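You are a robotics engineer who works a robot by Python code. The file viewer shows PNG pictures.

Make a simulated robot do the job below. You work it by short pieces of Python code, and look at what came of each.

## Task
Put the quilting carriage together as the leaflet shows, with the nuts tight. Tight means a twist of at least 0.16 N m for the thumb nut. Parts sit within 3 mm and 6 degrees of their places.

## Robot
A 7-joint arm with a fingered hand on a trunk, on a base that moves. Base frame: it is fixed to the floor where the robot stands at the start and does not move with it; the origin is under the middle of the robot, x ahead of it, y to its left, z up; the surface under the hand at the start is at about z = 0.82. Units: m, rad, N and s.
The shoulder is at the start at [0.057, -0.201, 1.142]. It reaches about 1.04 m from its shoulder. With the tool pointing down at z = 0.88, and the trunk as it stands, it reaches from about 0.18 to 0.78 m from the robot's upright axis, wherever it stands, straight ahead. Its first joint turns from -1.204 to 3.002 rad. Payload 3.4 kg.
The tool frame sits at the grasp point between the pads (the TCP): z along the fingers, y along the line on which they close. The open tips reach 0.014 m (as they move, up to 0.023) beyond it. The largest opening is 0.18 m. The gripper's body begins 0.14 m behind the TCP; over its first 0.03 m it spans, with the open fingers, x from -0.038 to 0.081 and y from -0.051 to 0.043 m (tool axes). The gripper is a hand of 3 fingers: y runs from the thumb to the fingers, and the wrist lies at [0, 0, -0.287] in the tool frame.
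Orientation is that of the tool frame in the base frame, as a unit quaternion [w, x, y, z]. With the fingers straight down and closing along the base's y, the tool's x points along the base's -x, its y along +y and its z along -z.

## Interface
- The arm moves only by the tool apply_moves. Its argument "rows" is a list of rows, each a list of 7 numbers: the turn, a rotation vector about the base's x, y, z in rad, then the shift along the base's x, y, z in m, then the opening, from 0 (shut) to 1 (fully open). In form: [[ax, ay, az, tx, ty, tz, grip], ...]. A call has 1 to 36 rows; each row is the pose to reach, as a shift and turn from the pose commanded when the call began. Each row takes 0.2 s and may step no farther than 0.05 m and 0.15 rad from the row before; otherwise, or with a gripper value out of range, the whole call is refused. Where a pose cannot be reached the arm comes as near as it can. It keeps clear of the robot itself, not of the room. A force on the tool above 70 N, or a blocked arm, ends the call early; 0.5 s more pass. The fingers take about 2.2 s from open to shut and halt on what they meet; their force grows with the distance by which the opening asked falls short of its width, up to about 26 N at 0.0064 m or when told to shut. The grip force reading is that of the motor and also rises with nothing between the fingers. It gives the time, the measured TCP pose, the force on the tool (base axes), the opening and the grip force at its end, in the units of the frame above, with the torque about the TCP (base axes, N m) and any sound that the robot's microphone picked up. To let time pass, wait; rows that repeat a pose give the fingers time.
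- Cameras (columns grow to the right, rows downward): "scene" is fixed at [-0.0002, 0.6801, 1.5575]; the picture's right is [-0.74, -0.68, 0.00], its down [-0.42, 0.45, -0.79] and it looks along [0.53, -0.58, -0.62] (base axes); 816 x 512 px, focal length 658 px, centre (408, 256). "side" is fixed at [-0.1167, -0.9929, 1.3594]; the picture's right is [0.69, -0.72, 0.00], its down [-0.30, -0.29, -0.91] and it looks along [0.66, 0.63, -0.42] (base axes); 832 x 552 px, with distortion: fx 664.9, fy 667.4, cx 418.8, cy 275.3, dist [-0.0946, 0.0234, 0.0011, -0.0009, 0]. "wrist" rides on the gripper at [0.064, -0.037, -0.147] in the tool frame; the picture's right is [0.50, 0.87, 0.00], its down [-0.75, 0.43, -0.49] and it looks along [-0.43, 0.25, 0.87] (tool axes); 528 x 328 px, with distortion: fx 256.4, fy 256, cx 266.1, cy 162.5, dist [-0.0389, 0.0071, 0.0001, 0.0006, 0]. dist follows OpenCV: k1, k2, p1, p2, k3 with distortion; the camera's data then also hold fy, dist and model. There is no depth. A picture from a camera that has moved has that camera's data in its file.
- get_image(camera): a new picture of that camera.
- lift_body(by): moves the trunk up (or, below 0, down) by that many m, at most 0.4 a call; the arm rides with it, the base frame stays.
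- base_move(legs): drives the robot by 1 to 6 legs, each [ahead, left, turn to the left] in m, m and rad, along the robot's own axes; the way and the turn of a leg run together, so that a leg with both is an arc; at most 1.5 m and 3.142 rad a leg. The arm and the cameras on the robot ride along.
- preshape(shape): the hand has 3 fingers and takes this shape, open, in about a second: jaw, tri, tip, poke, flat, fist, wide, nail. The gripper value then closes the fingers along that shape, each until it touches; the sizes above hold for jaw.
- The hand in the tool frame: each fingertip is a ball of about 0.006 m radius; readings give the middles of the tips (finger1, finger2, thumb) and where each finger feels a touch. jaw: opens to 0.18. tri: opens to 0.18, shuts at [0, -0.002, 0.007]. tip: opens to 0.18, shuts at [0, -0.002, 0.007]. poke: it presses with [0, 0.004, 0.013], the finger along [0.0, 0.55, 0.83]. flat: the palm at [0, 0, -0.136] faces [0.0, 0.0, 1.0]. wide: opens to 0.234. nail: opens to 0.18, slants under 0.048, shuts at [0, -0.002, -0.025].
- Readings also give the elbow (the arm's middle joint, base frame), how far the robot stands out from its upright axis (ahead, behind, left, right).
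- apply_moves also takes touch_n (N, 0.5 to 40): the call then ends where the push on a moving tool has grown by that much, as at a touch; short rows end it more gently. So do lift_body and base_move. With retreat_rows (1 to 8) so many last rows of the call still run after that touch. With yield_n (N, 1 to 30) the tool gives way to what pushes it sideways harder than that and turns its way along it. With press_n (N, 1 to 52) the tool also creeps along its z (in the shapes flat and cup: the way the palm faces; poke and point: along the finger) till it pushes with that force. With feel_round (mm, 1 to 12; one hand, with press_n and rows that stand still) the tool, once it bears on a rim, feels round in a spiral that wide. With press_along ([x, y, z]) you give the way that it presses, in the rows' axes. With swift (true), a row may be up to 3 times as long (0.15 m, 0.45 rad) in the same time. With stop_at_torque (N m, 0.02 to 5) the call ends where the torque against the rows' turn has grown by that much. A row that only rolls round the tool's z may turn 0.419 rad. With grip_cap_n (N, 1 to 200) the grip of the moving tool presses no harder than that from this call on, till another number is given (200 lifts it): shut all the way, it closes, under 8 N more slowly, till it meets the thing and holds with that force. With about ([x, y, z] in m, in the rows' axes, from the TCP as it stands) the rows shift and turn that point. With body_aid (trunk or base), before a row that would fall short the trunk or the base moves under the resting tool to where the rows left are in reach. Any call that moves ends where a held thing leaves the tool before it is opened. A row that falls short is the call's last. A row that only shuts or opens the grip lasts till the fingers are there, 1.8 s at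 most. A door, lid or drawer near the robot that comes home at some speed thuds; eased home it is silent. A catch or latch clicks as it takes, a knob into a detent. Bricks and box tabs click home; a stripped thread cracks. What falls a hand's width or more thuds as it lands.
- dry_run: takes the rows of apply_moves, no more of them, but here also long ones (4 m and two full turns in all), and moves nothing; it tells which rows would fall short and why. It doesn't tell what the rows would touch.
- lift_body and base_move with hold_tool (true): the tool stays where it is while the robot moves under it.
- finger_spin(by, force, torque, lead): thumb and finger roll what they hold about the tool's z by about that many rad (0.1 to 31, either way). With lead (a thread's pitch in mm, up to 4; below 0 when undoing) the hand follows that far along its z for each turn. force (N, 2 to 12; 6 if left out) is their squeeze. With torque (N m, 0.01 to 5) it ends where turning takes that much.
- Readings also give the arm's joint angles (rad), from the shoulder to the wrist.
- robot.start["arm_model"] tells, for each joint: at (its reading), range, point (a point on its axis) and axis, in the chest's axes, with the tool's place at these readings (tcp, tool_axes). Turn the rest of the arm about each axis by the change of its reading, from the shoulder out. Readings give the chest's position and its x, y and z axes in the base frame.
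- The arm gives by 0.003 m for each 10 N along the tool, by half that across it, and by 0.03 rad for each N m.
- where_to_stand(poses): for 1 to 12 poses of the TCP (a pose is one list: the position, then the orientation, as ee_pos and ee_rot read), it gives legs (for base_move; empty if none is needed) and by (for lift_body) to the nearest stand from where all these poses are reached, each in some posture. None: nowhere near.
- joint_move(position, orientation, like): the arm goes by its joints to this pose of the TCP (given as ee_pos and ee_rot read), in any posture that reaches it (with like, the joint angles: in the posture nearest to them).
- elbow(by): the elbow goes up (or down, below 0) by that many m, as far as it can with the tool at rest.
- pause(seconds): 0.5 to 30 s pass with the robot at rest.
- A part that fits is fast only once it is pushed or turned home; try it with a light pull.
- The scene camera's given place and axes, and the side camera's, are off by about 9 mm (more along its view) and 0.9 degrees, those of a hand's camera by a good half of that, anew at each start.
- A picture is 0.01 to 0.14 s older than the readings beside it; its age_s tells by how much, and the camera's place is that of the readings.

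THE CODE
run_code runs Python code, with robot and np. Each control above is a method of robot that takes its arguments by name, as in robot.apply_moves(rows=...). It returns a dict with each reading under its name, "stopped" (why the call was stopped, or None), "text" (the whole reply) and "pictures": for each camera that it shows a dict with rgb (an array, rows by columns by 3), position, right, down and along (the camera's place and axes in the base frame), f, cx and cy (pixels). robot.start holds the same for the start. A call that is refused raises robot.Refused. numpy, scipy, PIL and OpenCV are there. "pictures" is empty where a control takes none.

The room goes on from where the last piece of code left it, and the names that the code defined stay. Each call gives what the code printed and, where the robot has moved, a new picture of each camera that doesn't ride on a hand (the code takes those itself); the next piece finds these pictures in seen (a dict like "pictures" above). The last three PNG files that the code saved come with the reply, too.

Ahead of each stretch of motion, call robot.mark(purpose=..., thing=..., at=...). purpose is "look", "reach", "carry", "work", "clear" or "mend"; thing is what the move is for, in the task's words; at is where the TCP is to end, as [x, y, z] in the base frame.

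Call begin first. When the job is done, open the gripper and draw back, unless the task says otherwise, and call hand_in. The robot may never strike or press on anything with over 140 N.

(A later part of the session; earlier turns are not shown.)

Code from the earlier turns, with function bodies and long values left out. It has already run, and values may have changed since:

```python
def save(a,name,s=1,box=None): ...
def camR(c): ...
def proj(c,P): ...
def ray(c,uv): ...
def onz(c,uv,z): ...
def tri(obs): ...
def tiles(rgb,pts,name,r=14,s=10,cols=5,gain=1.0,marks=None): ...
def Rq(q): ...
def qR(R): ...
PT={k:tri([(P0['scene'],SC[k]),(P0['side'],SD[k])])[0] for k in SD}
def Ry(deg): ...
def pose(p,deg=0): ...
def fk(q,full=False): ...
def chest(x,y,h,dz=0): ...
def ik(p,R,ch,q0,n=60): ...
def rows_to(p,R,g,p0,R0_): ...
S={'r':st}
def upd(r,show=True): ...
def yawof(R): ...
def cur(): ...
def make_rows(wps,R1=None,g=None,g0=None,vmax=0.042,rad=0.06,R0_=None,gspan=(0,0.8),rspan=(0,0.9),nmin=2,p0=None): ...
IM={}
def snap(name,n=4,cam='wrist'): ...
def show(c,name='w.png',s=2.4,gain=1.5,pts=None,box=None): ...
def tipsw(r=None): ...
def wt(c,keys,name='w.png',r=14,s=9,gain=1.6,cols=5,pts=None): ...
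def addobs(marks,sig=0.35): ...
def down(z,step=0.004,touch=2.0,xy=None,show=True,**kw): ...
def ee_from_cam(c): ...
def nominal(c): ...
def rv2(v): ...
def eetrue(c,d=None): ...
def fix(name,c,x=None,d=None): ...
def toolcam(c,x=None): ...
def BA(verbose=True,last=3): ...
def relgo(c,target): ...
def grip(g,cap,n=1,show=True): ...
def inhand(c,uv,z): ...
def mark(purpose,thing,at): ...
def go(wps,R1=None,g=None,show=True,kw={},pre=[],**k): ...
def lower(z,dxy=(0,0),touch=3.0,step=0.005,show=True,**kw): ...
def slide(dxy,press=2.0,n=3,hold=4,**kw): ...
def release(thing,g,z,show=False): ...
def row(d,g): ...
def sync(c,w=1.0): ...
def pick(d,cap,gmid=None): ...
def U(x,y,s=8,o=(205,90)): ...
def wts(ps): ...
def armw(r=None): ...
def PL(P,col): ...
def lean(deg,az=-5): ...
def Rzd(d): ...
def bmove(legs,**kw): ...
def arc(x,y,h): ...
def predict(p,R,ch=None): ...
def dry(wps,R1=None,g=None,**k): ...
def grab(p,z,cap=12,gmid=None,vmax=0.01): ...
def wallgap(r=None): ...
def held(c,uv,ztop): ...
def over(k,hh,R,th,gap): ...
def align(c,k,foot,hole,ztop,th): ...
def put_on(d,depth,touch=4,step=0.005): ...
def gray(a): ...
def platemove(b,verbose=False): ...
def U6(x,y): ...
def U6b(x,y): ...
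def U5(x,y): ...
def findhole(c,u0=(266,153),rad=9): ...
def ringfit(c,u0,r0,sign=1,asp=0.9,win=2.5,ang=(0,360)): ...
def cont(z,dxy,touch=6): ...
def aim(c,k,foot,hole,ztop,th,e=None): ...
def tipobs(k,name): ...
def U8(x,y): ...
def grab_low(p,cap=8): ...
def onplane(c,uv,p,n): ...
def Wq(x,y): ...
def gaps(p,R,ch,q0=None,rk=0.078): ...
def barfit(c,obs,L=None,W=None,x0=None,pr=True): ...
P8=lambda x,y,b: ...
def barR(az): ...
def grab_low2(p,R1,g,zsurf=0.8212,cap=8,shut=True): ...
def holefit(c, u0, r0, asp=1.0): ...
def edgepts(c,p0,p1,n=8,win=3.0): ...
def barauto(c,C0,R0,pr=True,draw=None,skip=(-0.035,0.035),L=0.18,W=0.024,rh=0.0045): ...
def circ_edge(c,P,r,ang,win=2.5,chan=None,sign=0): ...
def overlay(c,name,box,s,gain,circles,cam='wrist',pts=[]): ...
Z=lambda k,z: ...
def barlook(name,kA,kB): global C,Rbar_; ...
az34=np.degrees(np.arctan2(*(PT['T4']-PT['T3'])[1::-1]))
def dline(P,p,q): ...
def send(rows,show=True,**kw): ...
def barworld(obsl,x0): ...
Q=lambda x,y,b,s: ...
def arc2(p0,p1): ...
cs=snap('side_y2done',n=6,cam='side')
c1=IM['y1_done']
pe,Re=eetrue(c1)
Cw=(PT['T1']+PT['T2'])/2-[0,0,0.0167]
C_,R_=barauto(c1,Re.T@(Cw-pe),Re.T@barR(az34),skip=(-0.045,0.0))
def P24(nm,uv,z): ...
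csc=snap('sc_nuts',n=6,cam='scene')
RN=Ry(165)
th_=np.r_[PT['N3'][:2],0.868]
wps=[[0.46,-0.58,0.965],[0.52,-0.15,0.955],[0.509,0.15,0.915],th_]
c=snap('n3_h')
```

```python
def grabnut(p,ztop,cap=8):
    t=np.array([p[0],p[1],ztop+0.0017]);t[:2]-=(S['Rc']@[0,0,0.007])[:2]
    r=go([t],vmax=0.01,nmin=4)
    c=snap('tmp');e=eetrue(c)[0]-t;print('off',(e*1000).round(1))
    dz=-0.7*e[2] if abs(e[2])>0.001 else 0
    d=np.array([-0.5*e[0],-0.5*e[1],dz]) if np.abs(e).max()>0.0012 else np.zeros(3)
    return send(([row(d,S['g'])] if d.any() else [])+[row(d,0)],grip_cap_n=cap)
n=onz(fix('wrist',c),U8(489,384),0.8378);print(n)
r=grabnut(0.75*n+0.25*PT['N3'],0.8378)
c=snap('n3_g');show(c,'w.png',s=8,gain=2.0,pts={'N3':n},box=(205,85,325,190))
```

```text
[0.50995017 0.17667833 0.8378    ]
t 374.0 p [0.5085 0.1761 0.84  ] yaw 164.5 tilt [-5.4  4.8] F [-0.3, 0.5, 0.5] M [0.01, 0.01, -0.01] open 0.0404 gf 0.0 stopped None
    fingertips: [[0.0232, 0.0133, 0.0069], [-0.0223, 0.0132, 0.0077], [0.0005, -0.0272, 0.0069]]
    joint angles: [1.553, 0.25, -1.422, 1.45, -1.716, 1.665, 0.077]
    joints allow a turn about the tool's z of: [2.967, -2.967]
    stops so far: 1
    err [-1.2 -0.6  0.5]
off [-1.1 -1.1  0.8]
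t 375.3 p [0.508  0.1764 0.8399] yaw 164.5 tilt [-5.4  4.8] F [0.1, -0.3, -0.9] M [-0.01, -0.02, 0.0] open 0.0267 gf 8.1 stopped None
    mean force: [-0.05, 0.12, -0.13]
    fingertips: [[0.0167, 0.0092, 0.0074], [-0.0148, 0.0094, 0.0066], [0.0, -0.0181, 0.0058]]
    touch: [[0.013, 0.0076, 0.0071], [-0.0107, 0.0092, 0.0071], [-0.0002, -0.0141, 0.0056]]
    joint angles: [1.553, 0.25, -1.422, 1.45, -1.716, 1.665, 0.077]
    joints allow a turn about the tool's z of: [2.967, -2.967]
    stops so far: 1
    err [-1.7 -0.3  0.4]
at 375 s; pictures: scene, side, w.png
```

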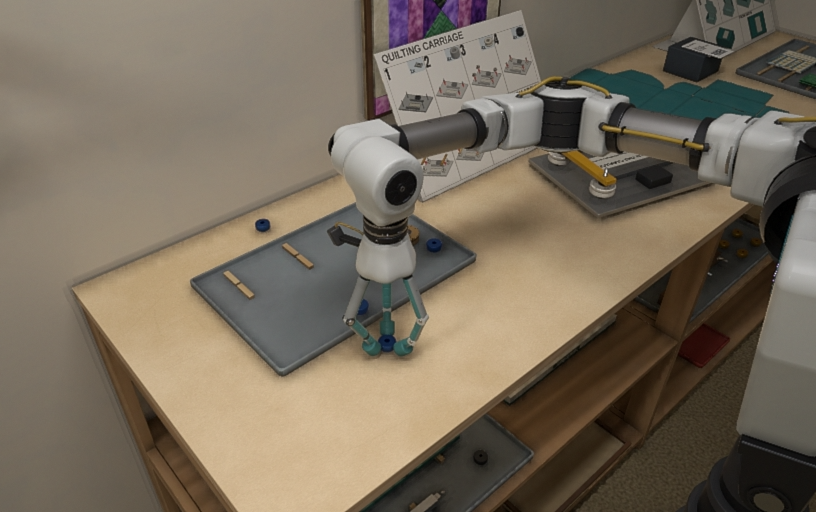

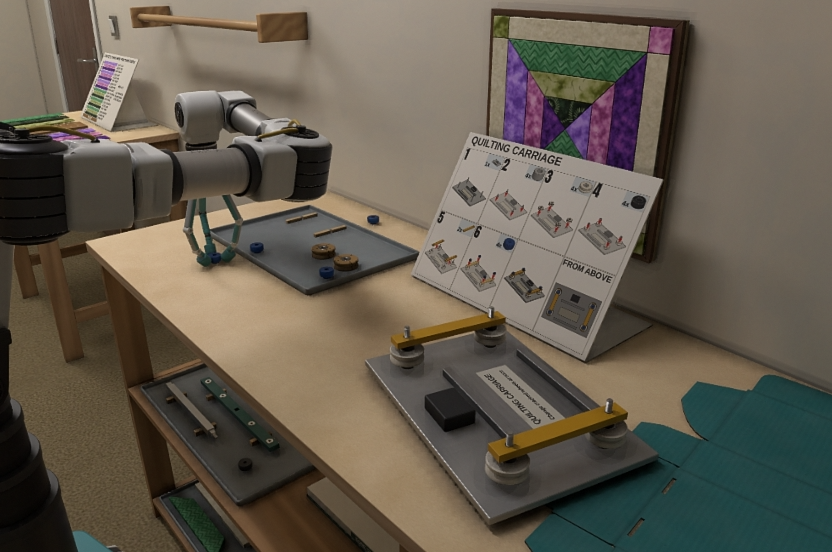

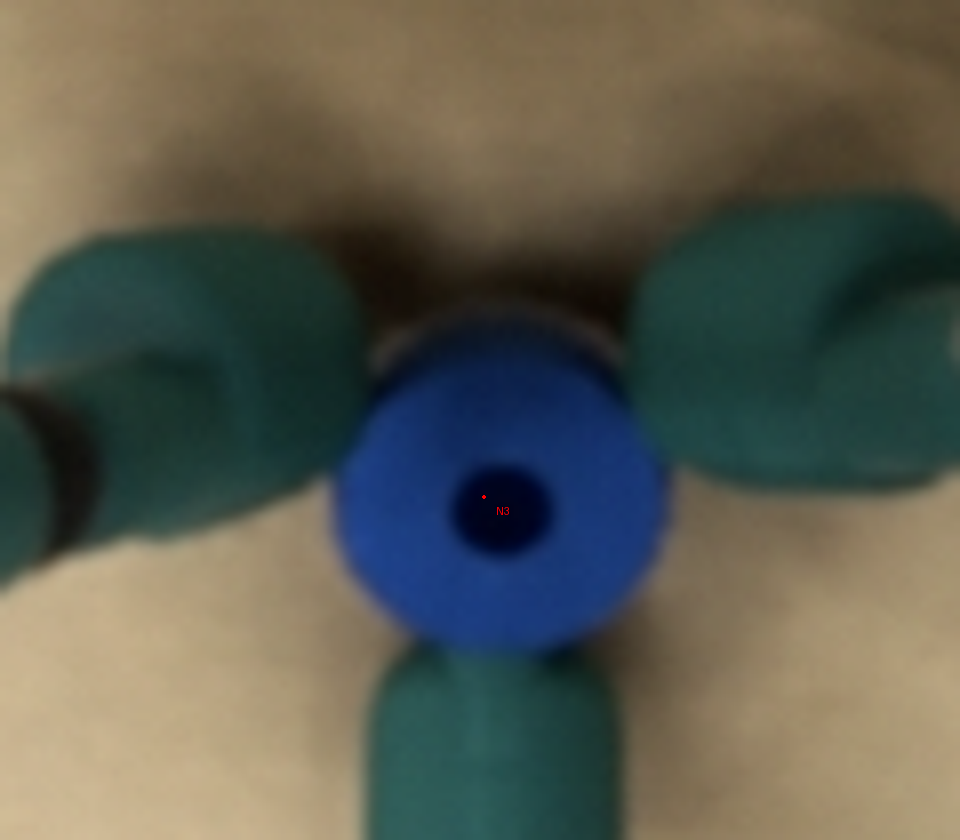

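```python
hh=held(c,U8(502,510),0.8378);sync(c,0.5);NH=0.0166
def short(k,R,hh):
    cam=R@np.array([0.064,-0.037,0]);cam[2]=0;cam/=np.linalg.norm(cam)
    return over(k,hh,R,NH,0.018)-0.014*cam
RS=Ry(123);t=short('T3',RS,hh);p=S['cmd'].copy()
wps=[p+[0,-0.005,0.07],[0.50,-0.15,0.96],[0.40,-0.58,0.97],t]
print(t,predict(t,RS));dry(wps,RS,rad=0.09,vmax=0.045)
mark('carry','thumb nut',[PT['T3'][0],PT['T3'][1],0.921])
r=go(wps,RS,rad=0.09,vmax=0.045)
c=snap('n3_s');overlay(c,'w.png',(205,70,325,175),8,2.0,[(PT['T3'],0.0039,(255,0,0))])
```

```text
in hand [1.5 1.  2.3]
[ 0.37389976 -0.65370305  0.94108514] (array([ 1.12,  2.07, -1.16,  1.45, -1.3 ,  1.5 , -0.96]), np.float64(0.0), array([ 0.03, -0.55,  1.24]), (0.4786, array([ 0.333, -0.756,  1.228])))
23 every row is in reach
t 381.0 p [ 0.3733 -0.6524  0.9415] yaw 122.6 tilt [-1.  -1.8] F [0.6, 0.2, 0.1] M [-0.03, 0.03, 0.0] open 0.0256 gf 7.9 stopped None
    fingertips: [[0.0162, 0.0102, 0.0069], [-0.0148, 0.0094, 0.0066], [-0.0001, -0.0172, 0.0071]]
    touch: [[0.0126, 0.0081, 0.0072], [-0.0113, 0.0072, 0.0068], [0.0, -0.0136, 0.0066]]
    joint angles: [1.557, 2.005, -1.283, 1.48, -1.536, 1.737, -0.892]
    joints allow a turn about the tool's z of: [3.84, -2.094]
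    stops so far: 1
    err [-0.6  1.3  0.4]
at 381 s; pictures: scene, side, w.png
```

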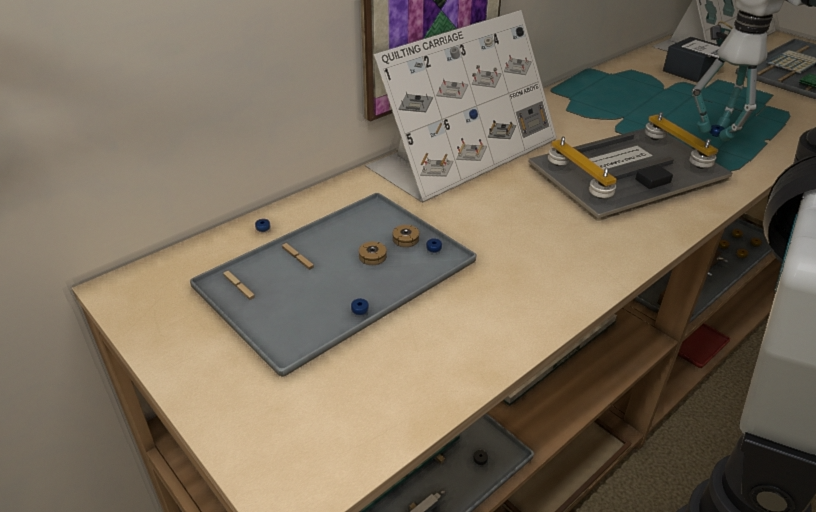

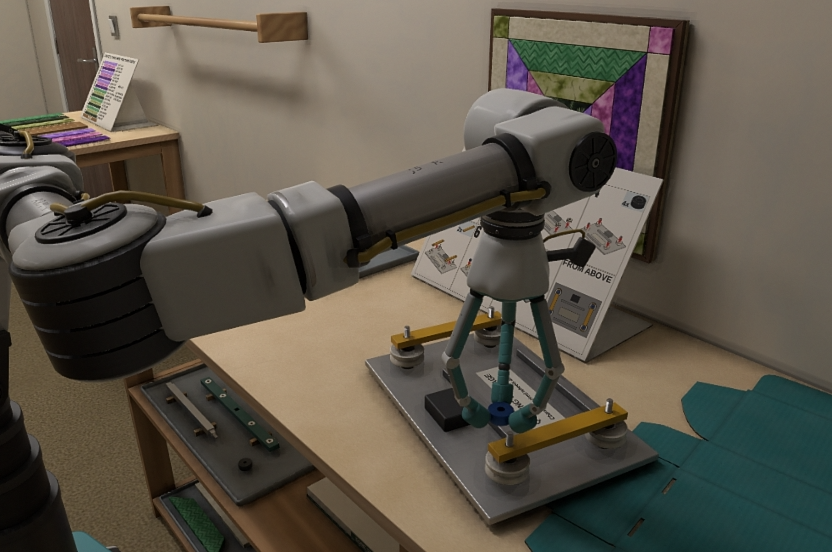

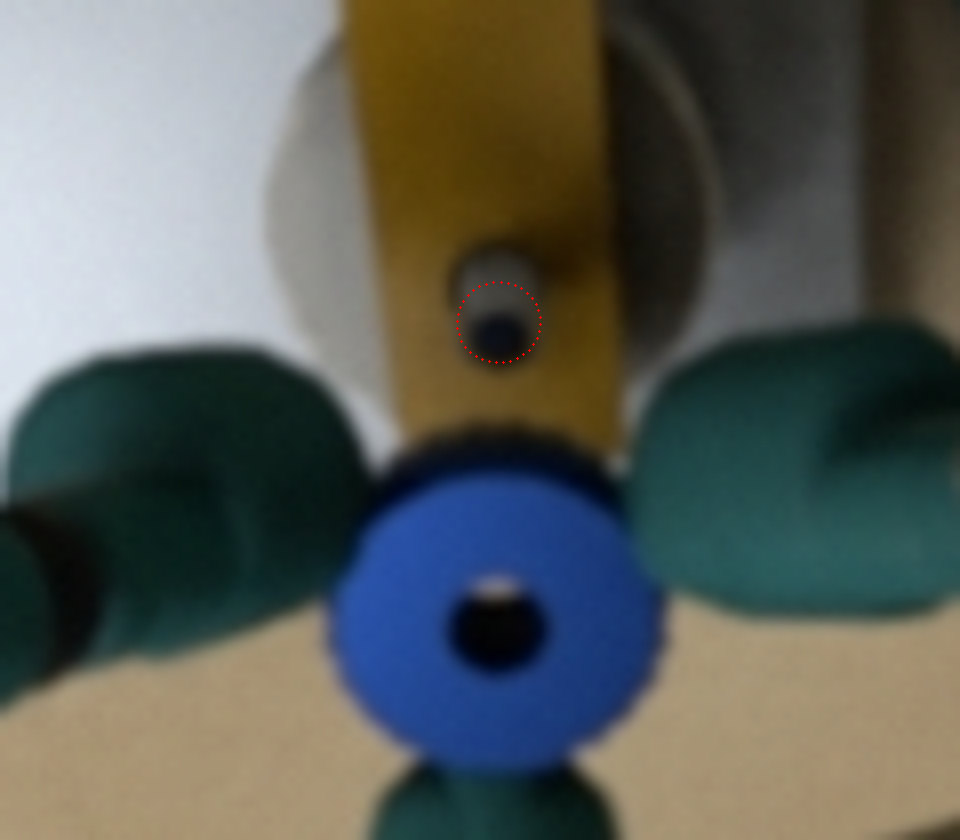

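```python
def to_tip(c,k,tipuv,holeuv,gap=0.003):
    global hh
    pe,Re=eetrue(c);tip=onz(fix('wrist',c),tipuv,PT[k][2]);hh=inhand(c,holeuv,hh[2])
    print('tip-PT',((tip-PT[k])*1000).round(1),'hh',(hh*1000).round(1),'ee-cmd',((pe-S['cmd'])*1000).round(1),'tilt',(Re[:2,2]*1000).round(1))
    PT[k]=tip.copy();S['cmd']=S['cmd']+0.7*(pe-S['cmd'])
    t=tip+[0,0,NH+gap]-Re@hh
    return go([t+[0,0,0.006],t],vmax=0.009,rad=0.006)
U70=lambda x,y:(205+x/8,70+y/8)
r=to_tip(c,'T3',U70(499,335),U70(497,627))
def nutlook(name,k):
    c=snap(name);pe,Re=eetrue(c);top=pe+Re@hh;print('nut bottom - tip',((top-[0,0,NH]-PT[k])*1000).round(1),'ee-cmd',((pe-S['cmd'])*1000).round(1))
    overlay(c,'w.png',(205,70,325,175),8,2.0,[(PT[k],0.003,(255,0,0)),(Z(k,0.8875),0.0045,(0,255,255)),(Z(k,0.869),0.0243,(0,255,0)),(top,0.004,(255,255,255))])
    cs=snap('side_'+name,n=5,cam='side');u=proj(fix('side',cs),PT[k])[0];x0=int(u[0])-35;y0=int(u[1])-32
    overlay(cs,'s1.png',(x0,y0,x0+70,y0+62),13,1.6,[],cam='side',pts=[(PT[k],(255,0,0)),(top,(255,255,255))]);print('side crop',x0,y0)
    return c
c=nutlook('n3_o','T3')
```

```text
tip-PT [-1.   0.5  0. ] hh [1.5 0.5 2.3] ee-cmd [-0.2  0.4  0.4] tilt [ 0.4 -1. ]
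t 382.2 p [ 0.3852 -0.6613  0.9251] yaw 122.6 tilt [ 1.8 -1. ] F [0.2, -0.3, -1.0] M [0.02, -0.03, 0.01] open 0.0251 gf 7.7 stopped None
    fingertips: [[0.0162, 0.0102, 0.0069], [-0.0148, 0.0094, 0.0066], [-0.0001, -0.0172, 0.0071]]
    touch: [[0.013, 0.0083, 0.0068], [-0.0103, 0.0071, 0.0071], [0.0004, -0.0144, 0.0067]]
    joint angles: [1.548, 1.979, -1.318, 1.443, -1.536, 1.693, -0.904]
    joints allow a turn about the tool's z of: [3.84, -1.92]
    stops so far: 1
    err [ 0.3 -1.5 -1. ]
nut bottom - tip [ 0.4 -1.   2.2] ee-cmd [ 0.4 -1.  -0.8]
side crop 474 401
at 382 s; pictures: scene, side, w.png, s1.png
```

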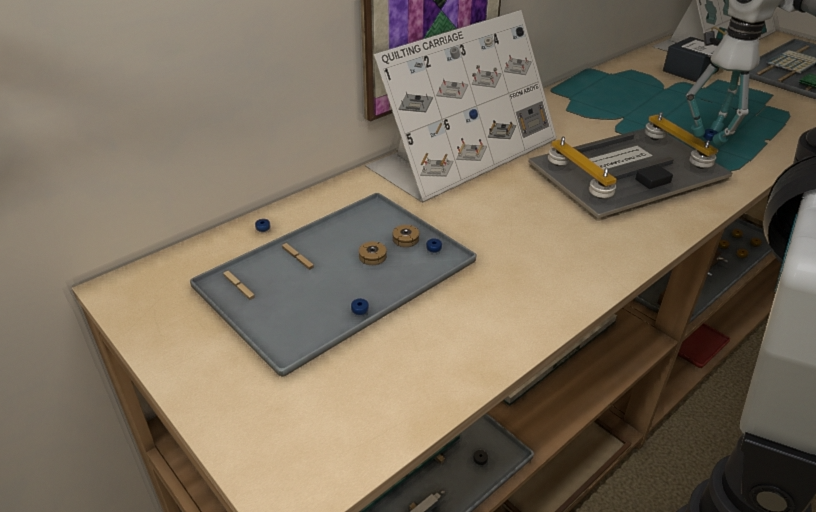

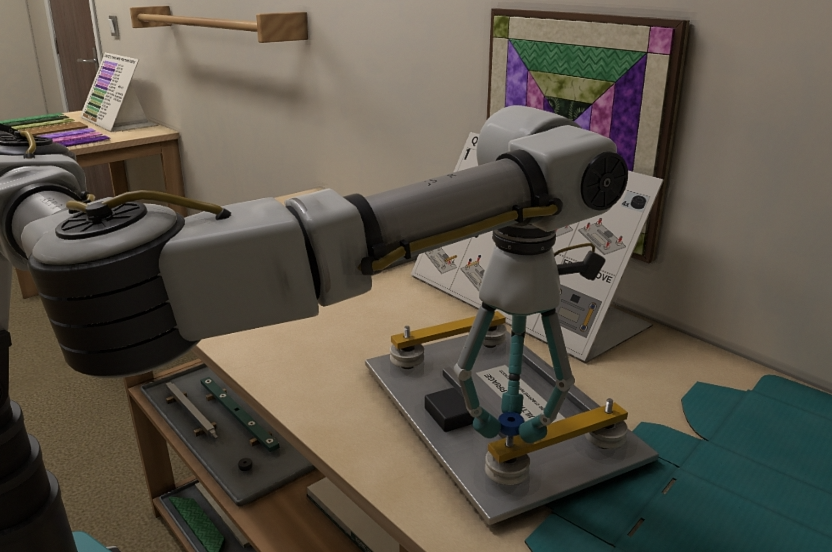

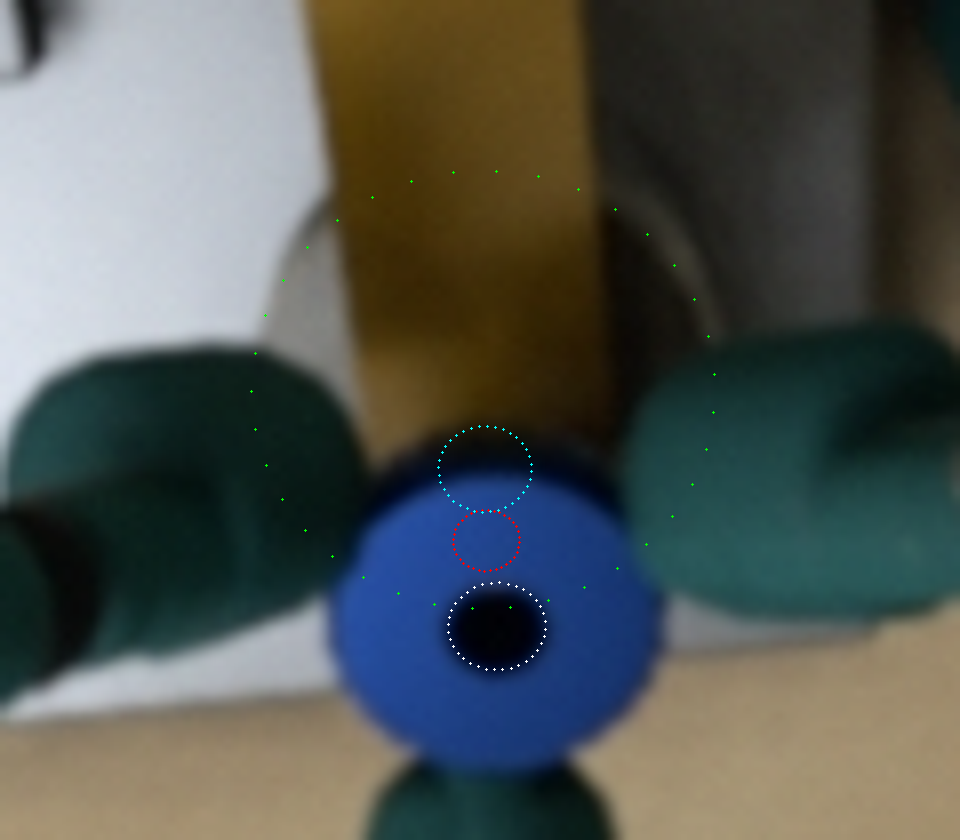

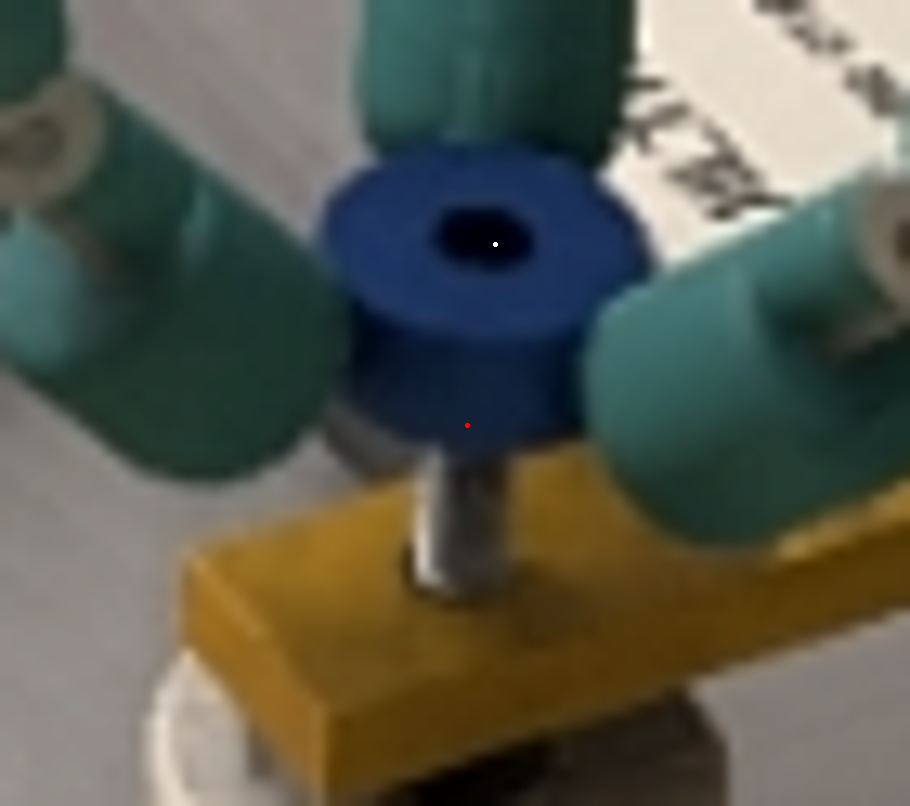

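```python
PT['T3'][:2]+=[0.0002,-0.0008]
zs=[0.001,0.002,0.003,0.004,0.0055,0.007,0.009,0.011,0.013]
z0=cur()[0][2]
r=send([row([0,0,-z],S['g']) for z in zs],touch_n=2.5);print('went',(z0-cur()[0][2])*1000)
c=nutlook('n3_on','T3')
```

```text
t 384.4 p [ 0.3844 -0.66    0.914 ] yaw 122.6 tilt [ 1.8 -1. ] F [-0.8, -0.8, 1.2] M [0.01, 0.02, 0.01] open 0.025 gf 8.1 stopped None
    fingertips: [[0.0162, 0.0102, 0.0069], [-0.0148, 0.0094, 0.0066], [-0.0001, -0.0172, 0.0071]]
    touch: [[0.0131, 0.0077, 0.0072], [-0.0111, 0.0066, 0.0065], [0.0002, -0.0136, 0.0069]]
    joint angles: [1.545, 1.983, -1.347, 1.449, -1.529, 1.66, -0.902]
    joints allow a turn about the tool's z of: [3.84, -1.92]
    stops so far: 1
    err [-0.5 -0.2  0.9]
went 11.099999999999998
nut bottom - tip [ 0.1 -0.  -9.1] ee-cmd [ 0.3 -0.8  0.9]
side crop 475 401
at 384 s; pictures: scene, side, w.png, s1.png
```

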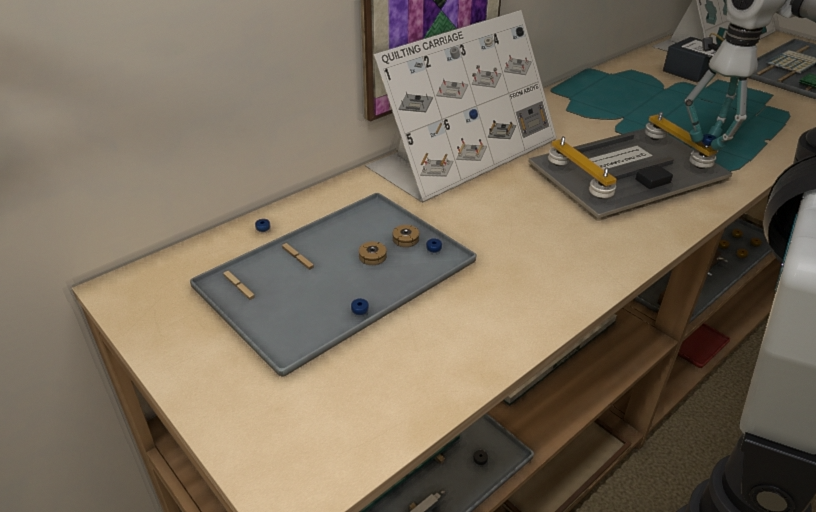

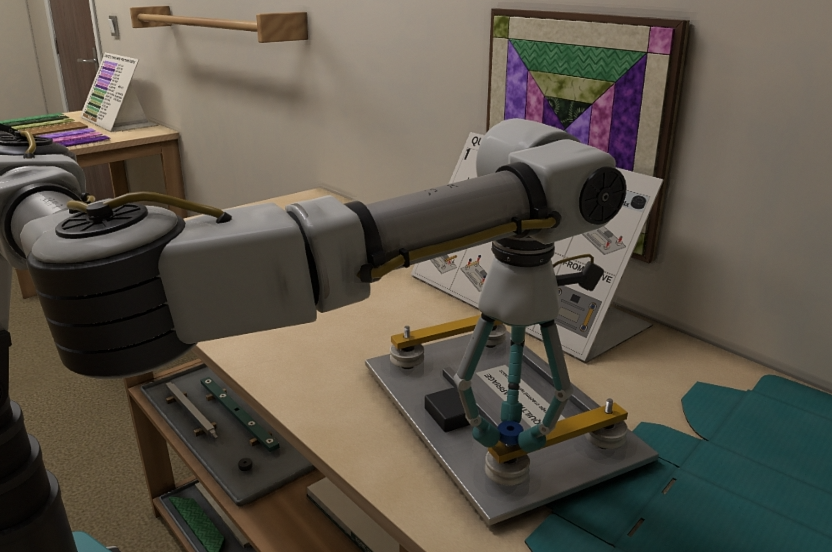

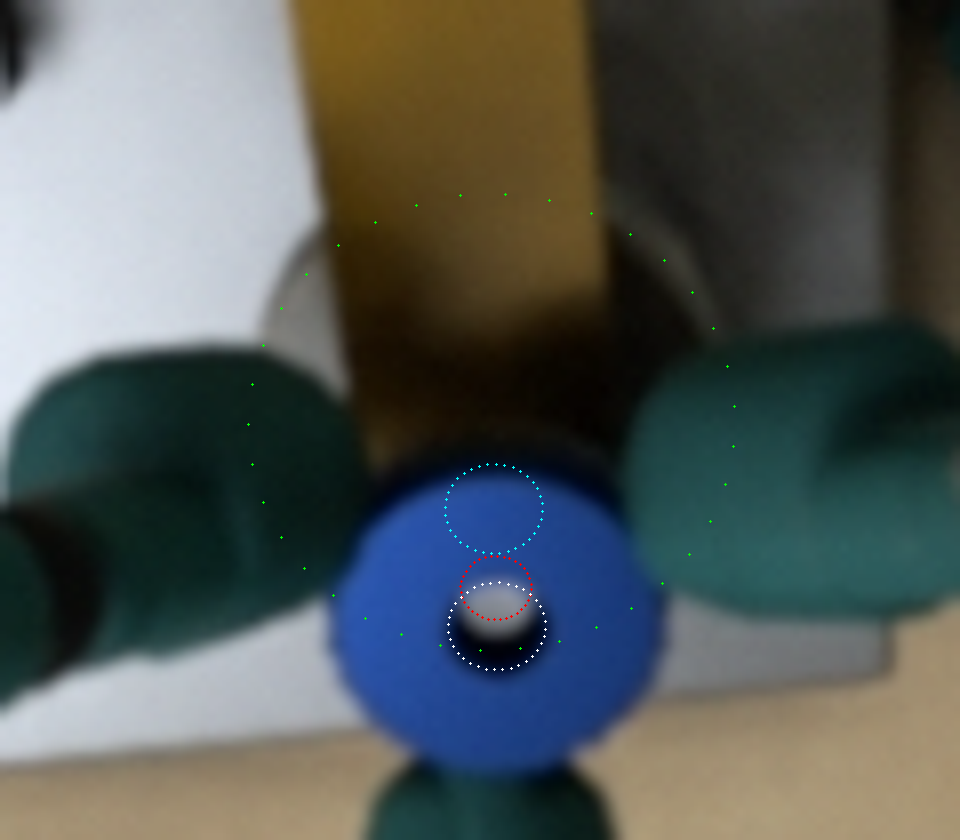

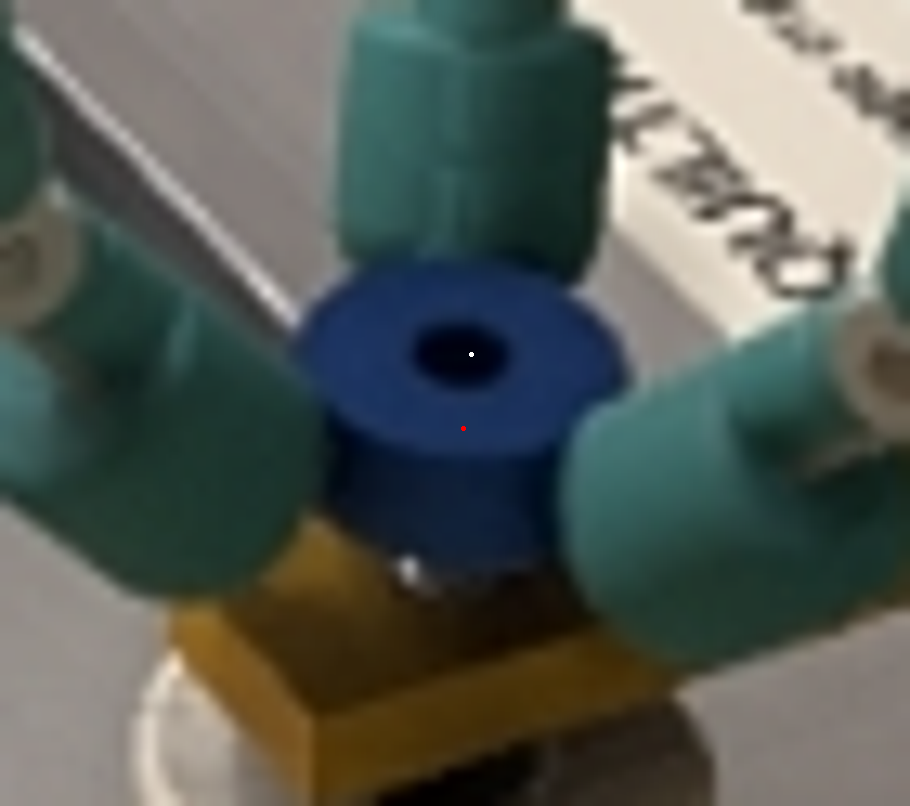

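```python
zs=[0.001,0.002,0.003,0.004,0.005,0.006,0.007,0.008]
z0=cur()[0][2]
r=send([row([0,0,-z],S['g']) for z in zs],touch_n=2.5);print('went',(z0-cur()[0][2])*1000)
c=nutlook('n3_on2','T3')
```

```text
t 385.6 p [ 0.3843 -0.66    0.9137] yaw 122.6 tilt [ 1.8 -1. ] F [-0.2, -0.3, 2.2] M [-0.04, 0.01, 0.02] open 0.0249 gf 7.6 stopped stopped in row 4: the force on the tool changed by as much as was asked; the commanded pose now lies on the row's line, as far along as the tool got
    fingertips: [[0.0162, 0.0102, 0.0069], [-0.0148, 0.0094, 0.0066], [-0.0001, -0.0172, 0.0071]]
    touch: [[0.0138, 0.0075, 0.0071], [-0.0107, 0.007, 0.0072], [0.0004, -0.0139, 0.0067]]
    joint angles: [1.541, 1.984, -1.347, 1.447, -1.529, 1.658, -0.904]
    joints allow a turn about the tool's z of: [3.84, -1.92]
    stops so far: 1
    stopped in row 4: the force on the tool changed by as much as was asked; the commanded pose now lies on the row's line, as far along as the tool got
    err [-0.6 -0.2  0. ]
went 0.300000000000078
nut bottom - tip [ 0.  -0.1 -9.4] ee-cmd [ 0.2 -0.9  0. ]
side crop 475 401
at 386 s; pictures: scene, side, w.png, s1.png
```

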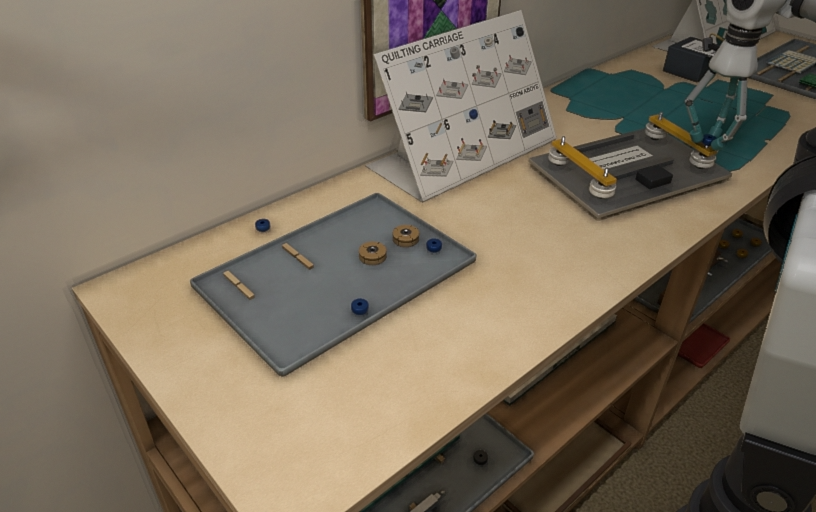

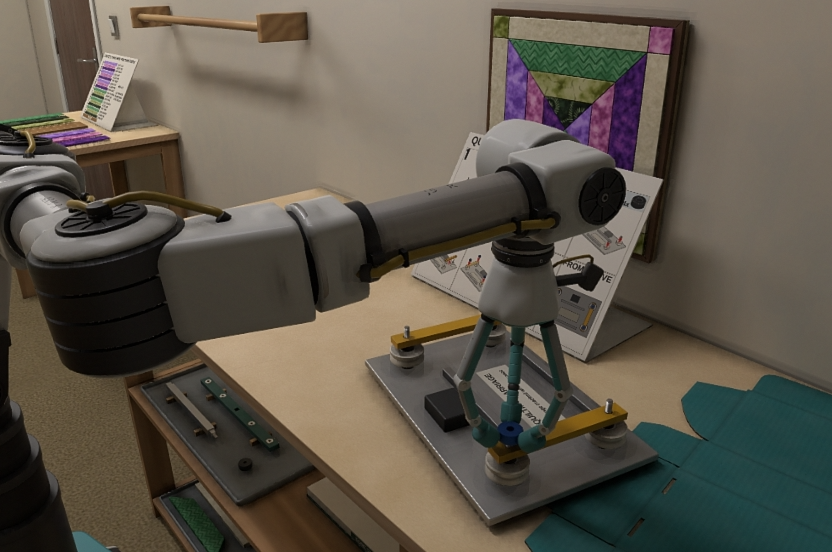

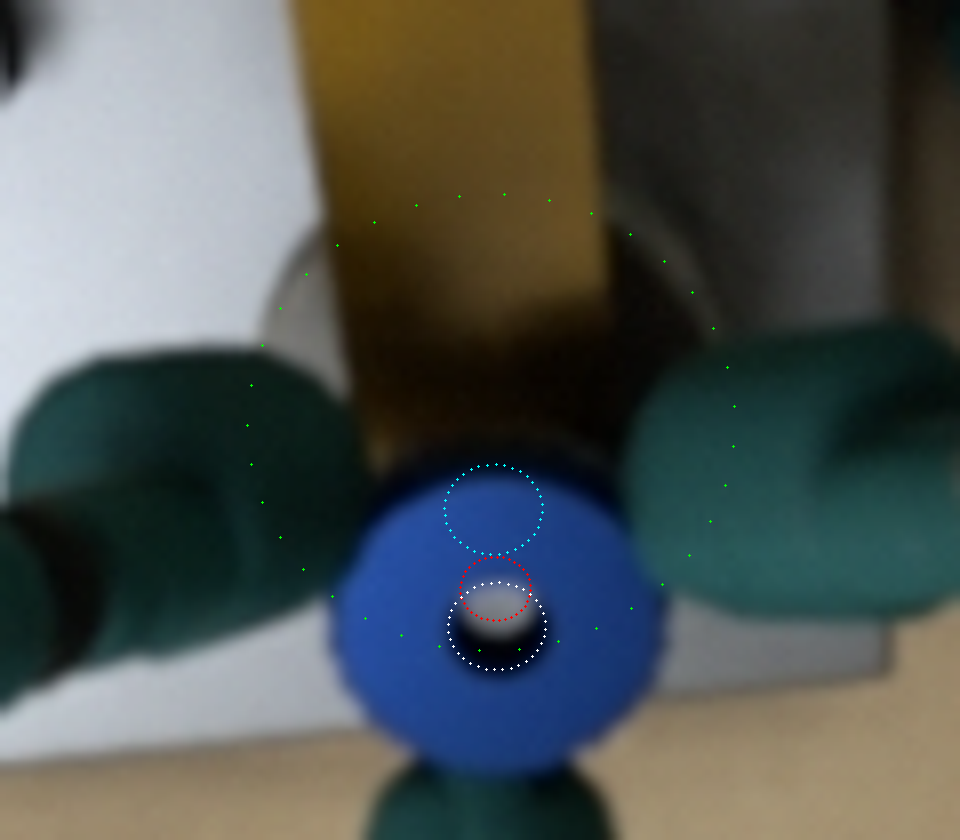

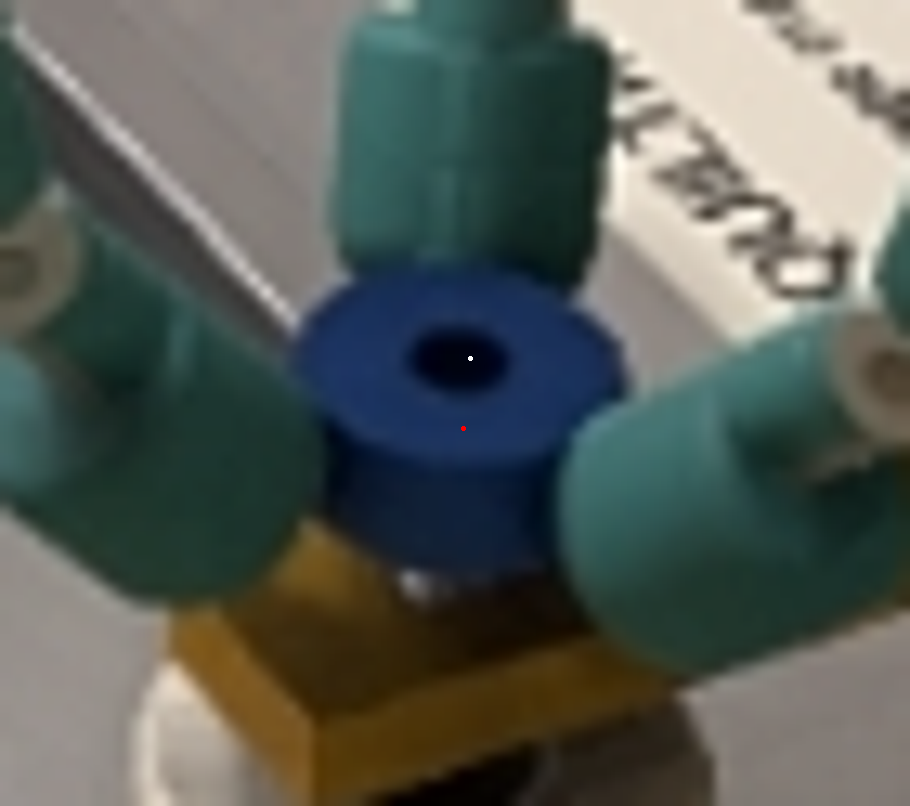

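```python
mark('work','thumb nut',[cur()[0][0],cur()[0][1],0.9065])
r=robot.finger_spin(by=12.6,force=6,torque=0.24,lead=1.25);upd(r);print(r['text']);print([k for k in r if k not in('pictures','text')])
c=nutlook('n3_sp1','T3')
```

```text
t 425.9 p [ 0.3857 -0.6623  0.9102] yaw -59.2 tilt [-6.4 -3.2] F [1.2, 0.4, -0.1] M [0.0, 0.02, 0.01] open 0.0351 gf 0.1 stopped None
    mean force: [-0.32, 0.11, 0.16]
    fingertips: [[0.0215, 0.0123, 0.0081], [-0.0212, 0.0118, 0.007], [-0.0006, -0.0235, 0.0069]]
    joint angles: [0.304, 2.304, -1.148, 1.525, -0.611, 0.974, 1.916]
    stops so far: 1
    fingers rolled: 12.601
    strokes: 5
t: 425.9
ee_pos: [0.3857, -0.6623, 0.9102]
ee_rot: [-0.002, 0.494, 0.87, -0.003]
force: [1.2, 0.4, -0.1]
mean force: [-0.32, 0.11, 0.16]
wrist_torque: [0.0, 0.02, 0.01]
opening: 0.0351
grip_force: 0.1
shape: tip
fingertips: [[0.0215, 0.0123, 0.0081], [-0.0212, 0.0118, 0.007], [-0.0006, -0.0235, 0.0069]]
joint angles: [0.304, 2.304, -1.148, 1.525, -0.611, 0.974, 1.916]
elbow: [0.117, -0.4931, 1.3832]
trunk travel left (down, up): [-0.255, 0.288]
robot x, y, heading: [-0.0033, -0.0011, 0.198]
stands out: [0.317, 0.28, 0.269, 0.825]
chest position: [0.0315, -0.0006, 1.1486]
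chest axes: [[0.9741, 0.192, -0.1193], [-0.1926, 0.9812, 0.0067], [0.1183, 0.0165, 0.9928]]
stops so far: 1
fingers rolled: 12.601
strokes: 5
['stopped', 't', 'ee_pos', 'ee_rot', 'force', 'mean force', 'wrist_torque', 'opening', 'grip_force', 'shape', 'fingertips', 'joint angles', 'elbow', 'trunk travel left (down, up)', 'robot x, y, heading', 'stands out', 'chest position', 'chest axes', 'stops so far', 'fingers rolled', 'strokes']
nut bottom - tip [  0.1   0.8 -13.5] ee-cmd [ 1.1 -3.  -4.1]
side crop 475 401
at 426 s; pictures: scene, side, w.png, s1.png
```

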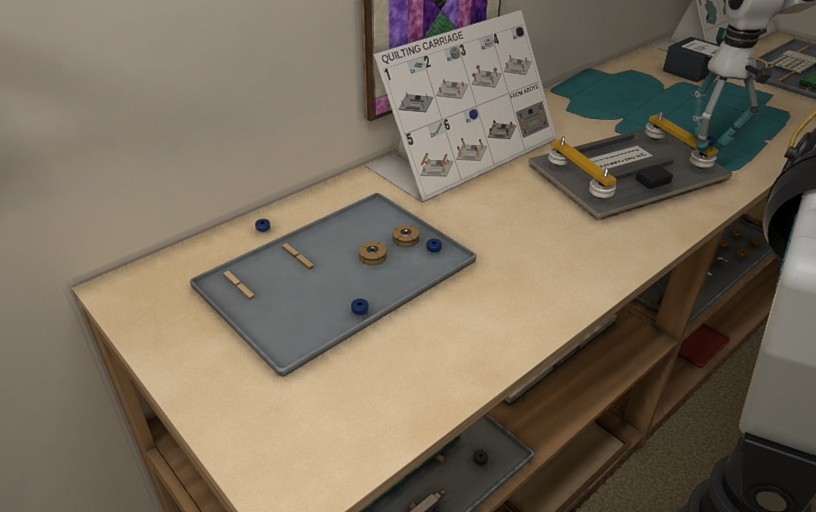

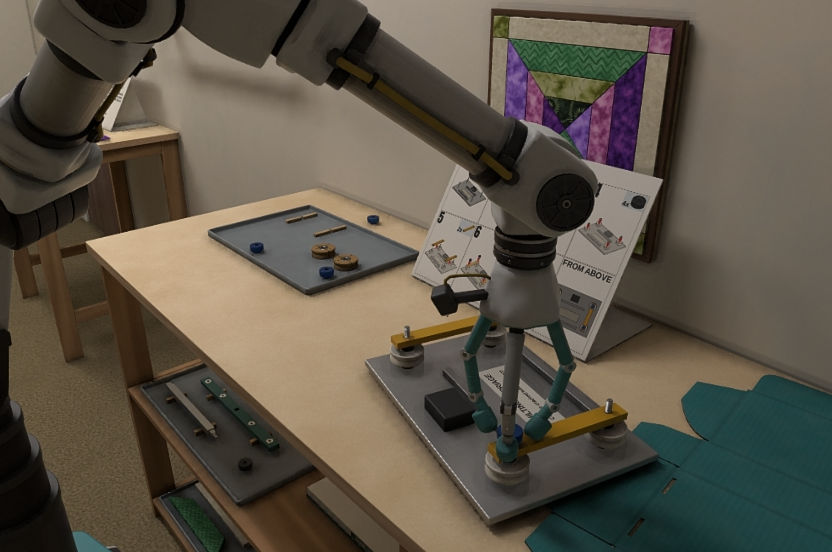

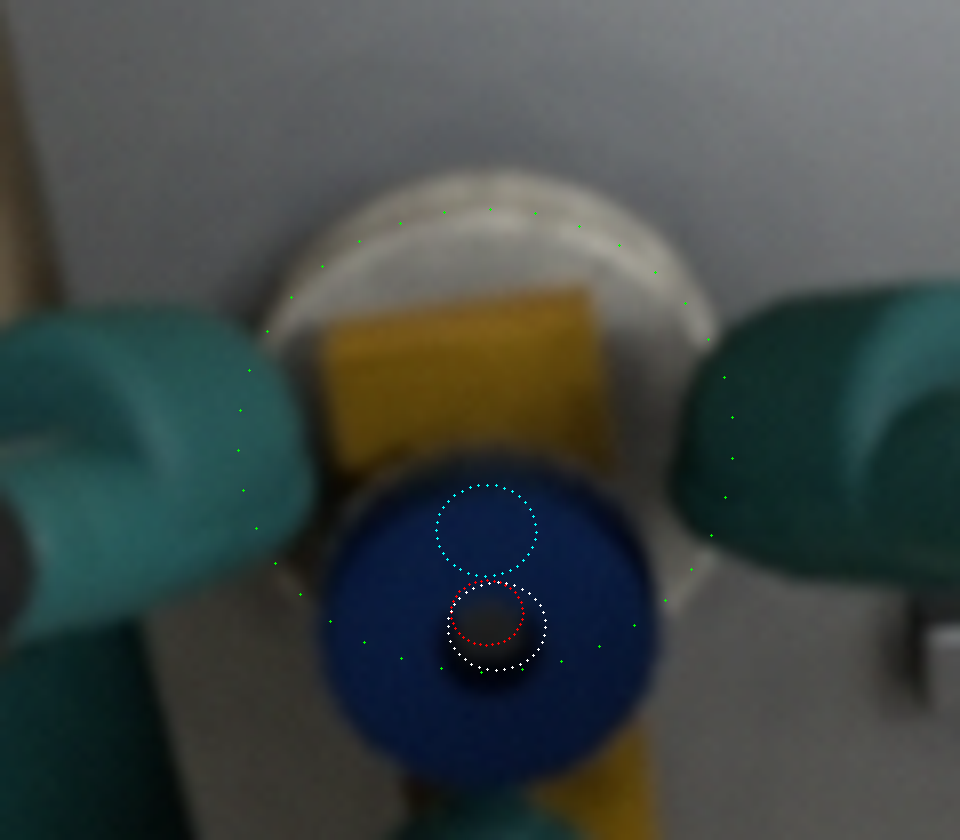

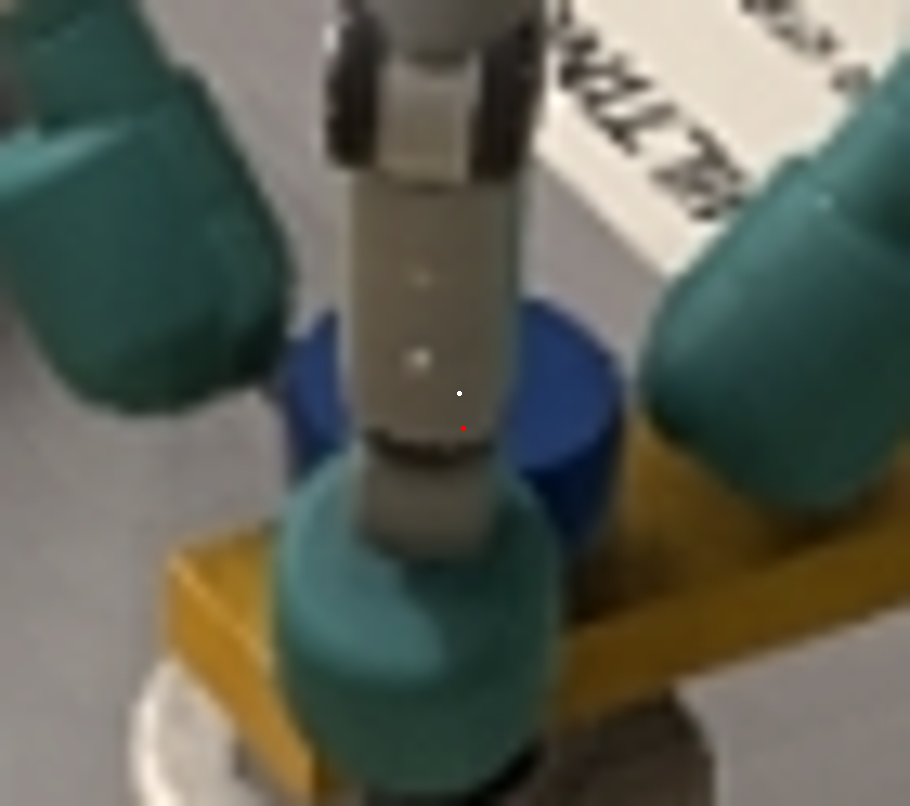

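```python
import time;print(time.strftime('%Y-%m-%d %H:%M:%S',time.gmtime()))
r=robot.finger_spin(by=31,force=6,torque=0.24,lead=1.25);upd(r)
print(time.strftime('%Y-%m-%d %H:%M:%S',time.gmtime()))
c=nutlook('n3_sp2','T3')
```

```text
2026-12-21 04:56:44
t 491.6 p [ 0.3848 -0.6617  0.9077] yaw -124.8 tilt [-15.2  -1.2] F [0.8, -0.1, 0.8] M [0.0, 0.01, -0.01] open 0.0321 gf 0.0 stopped the twist at the wrist rose to the torque asked for
    mean force: [0.2, -0.29, -0.12]
    fingertips: [[0.0197, 0.011, 0.0074], [-0.0194, 0.012, 0.0082], [-0.0004, -0.0234, 0.0079]]
    joint angles: [-0.141, 2.496, -1.255, 1.651, 0.066, 0.801, 2.576]
    stops so far: 1
    fingers rolled: 13.596
    strokes: 7
    stopped: the twist at the wrist rose to the torque asked for
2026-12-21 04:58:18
nut bottom - tip [  1.    1.  -15.9] ee-cmd [ 0.4 -2.3 -6.5]
side crop 475 401
at 492 s; pictures: scene, side, w.png, s1.png
```

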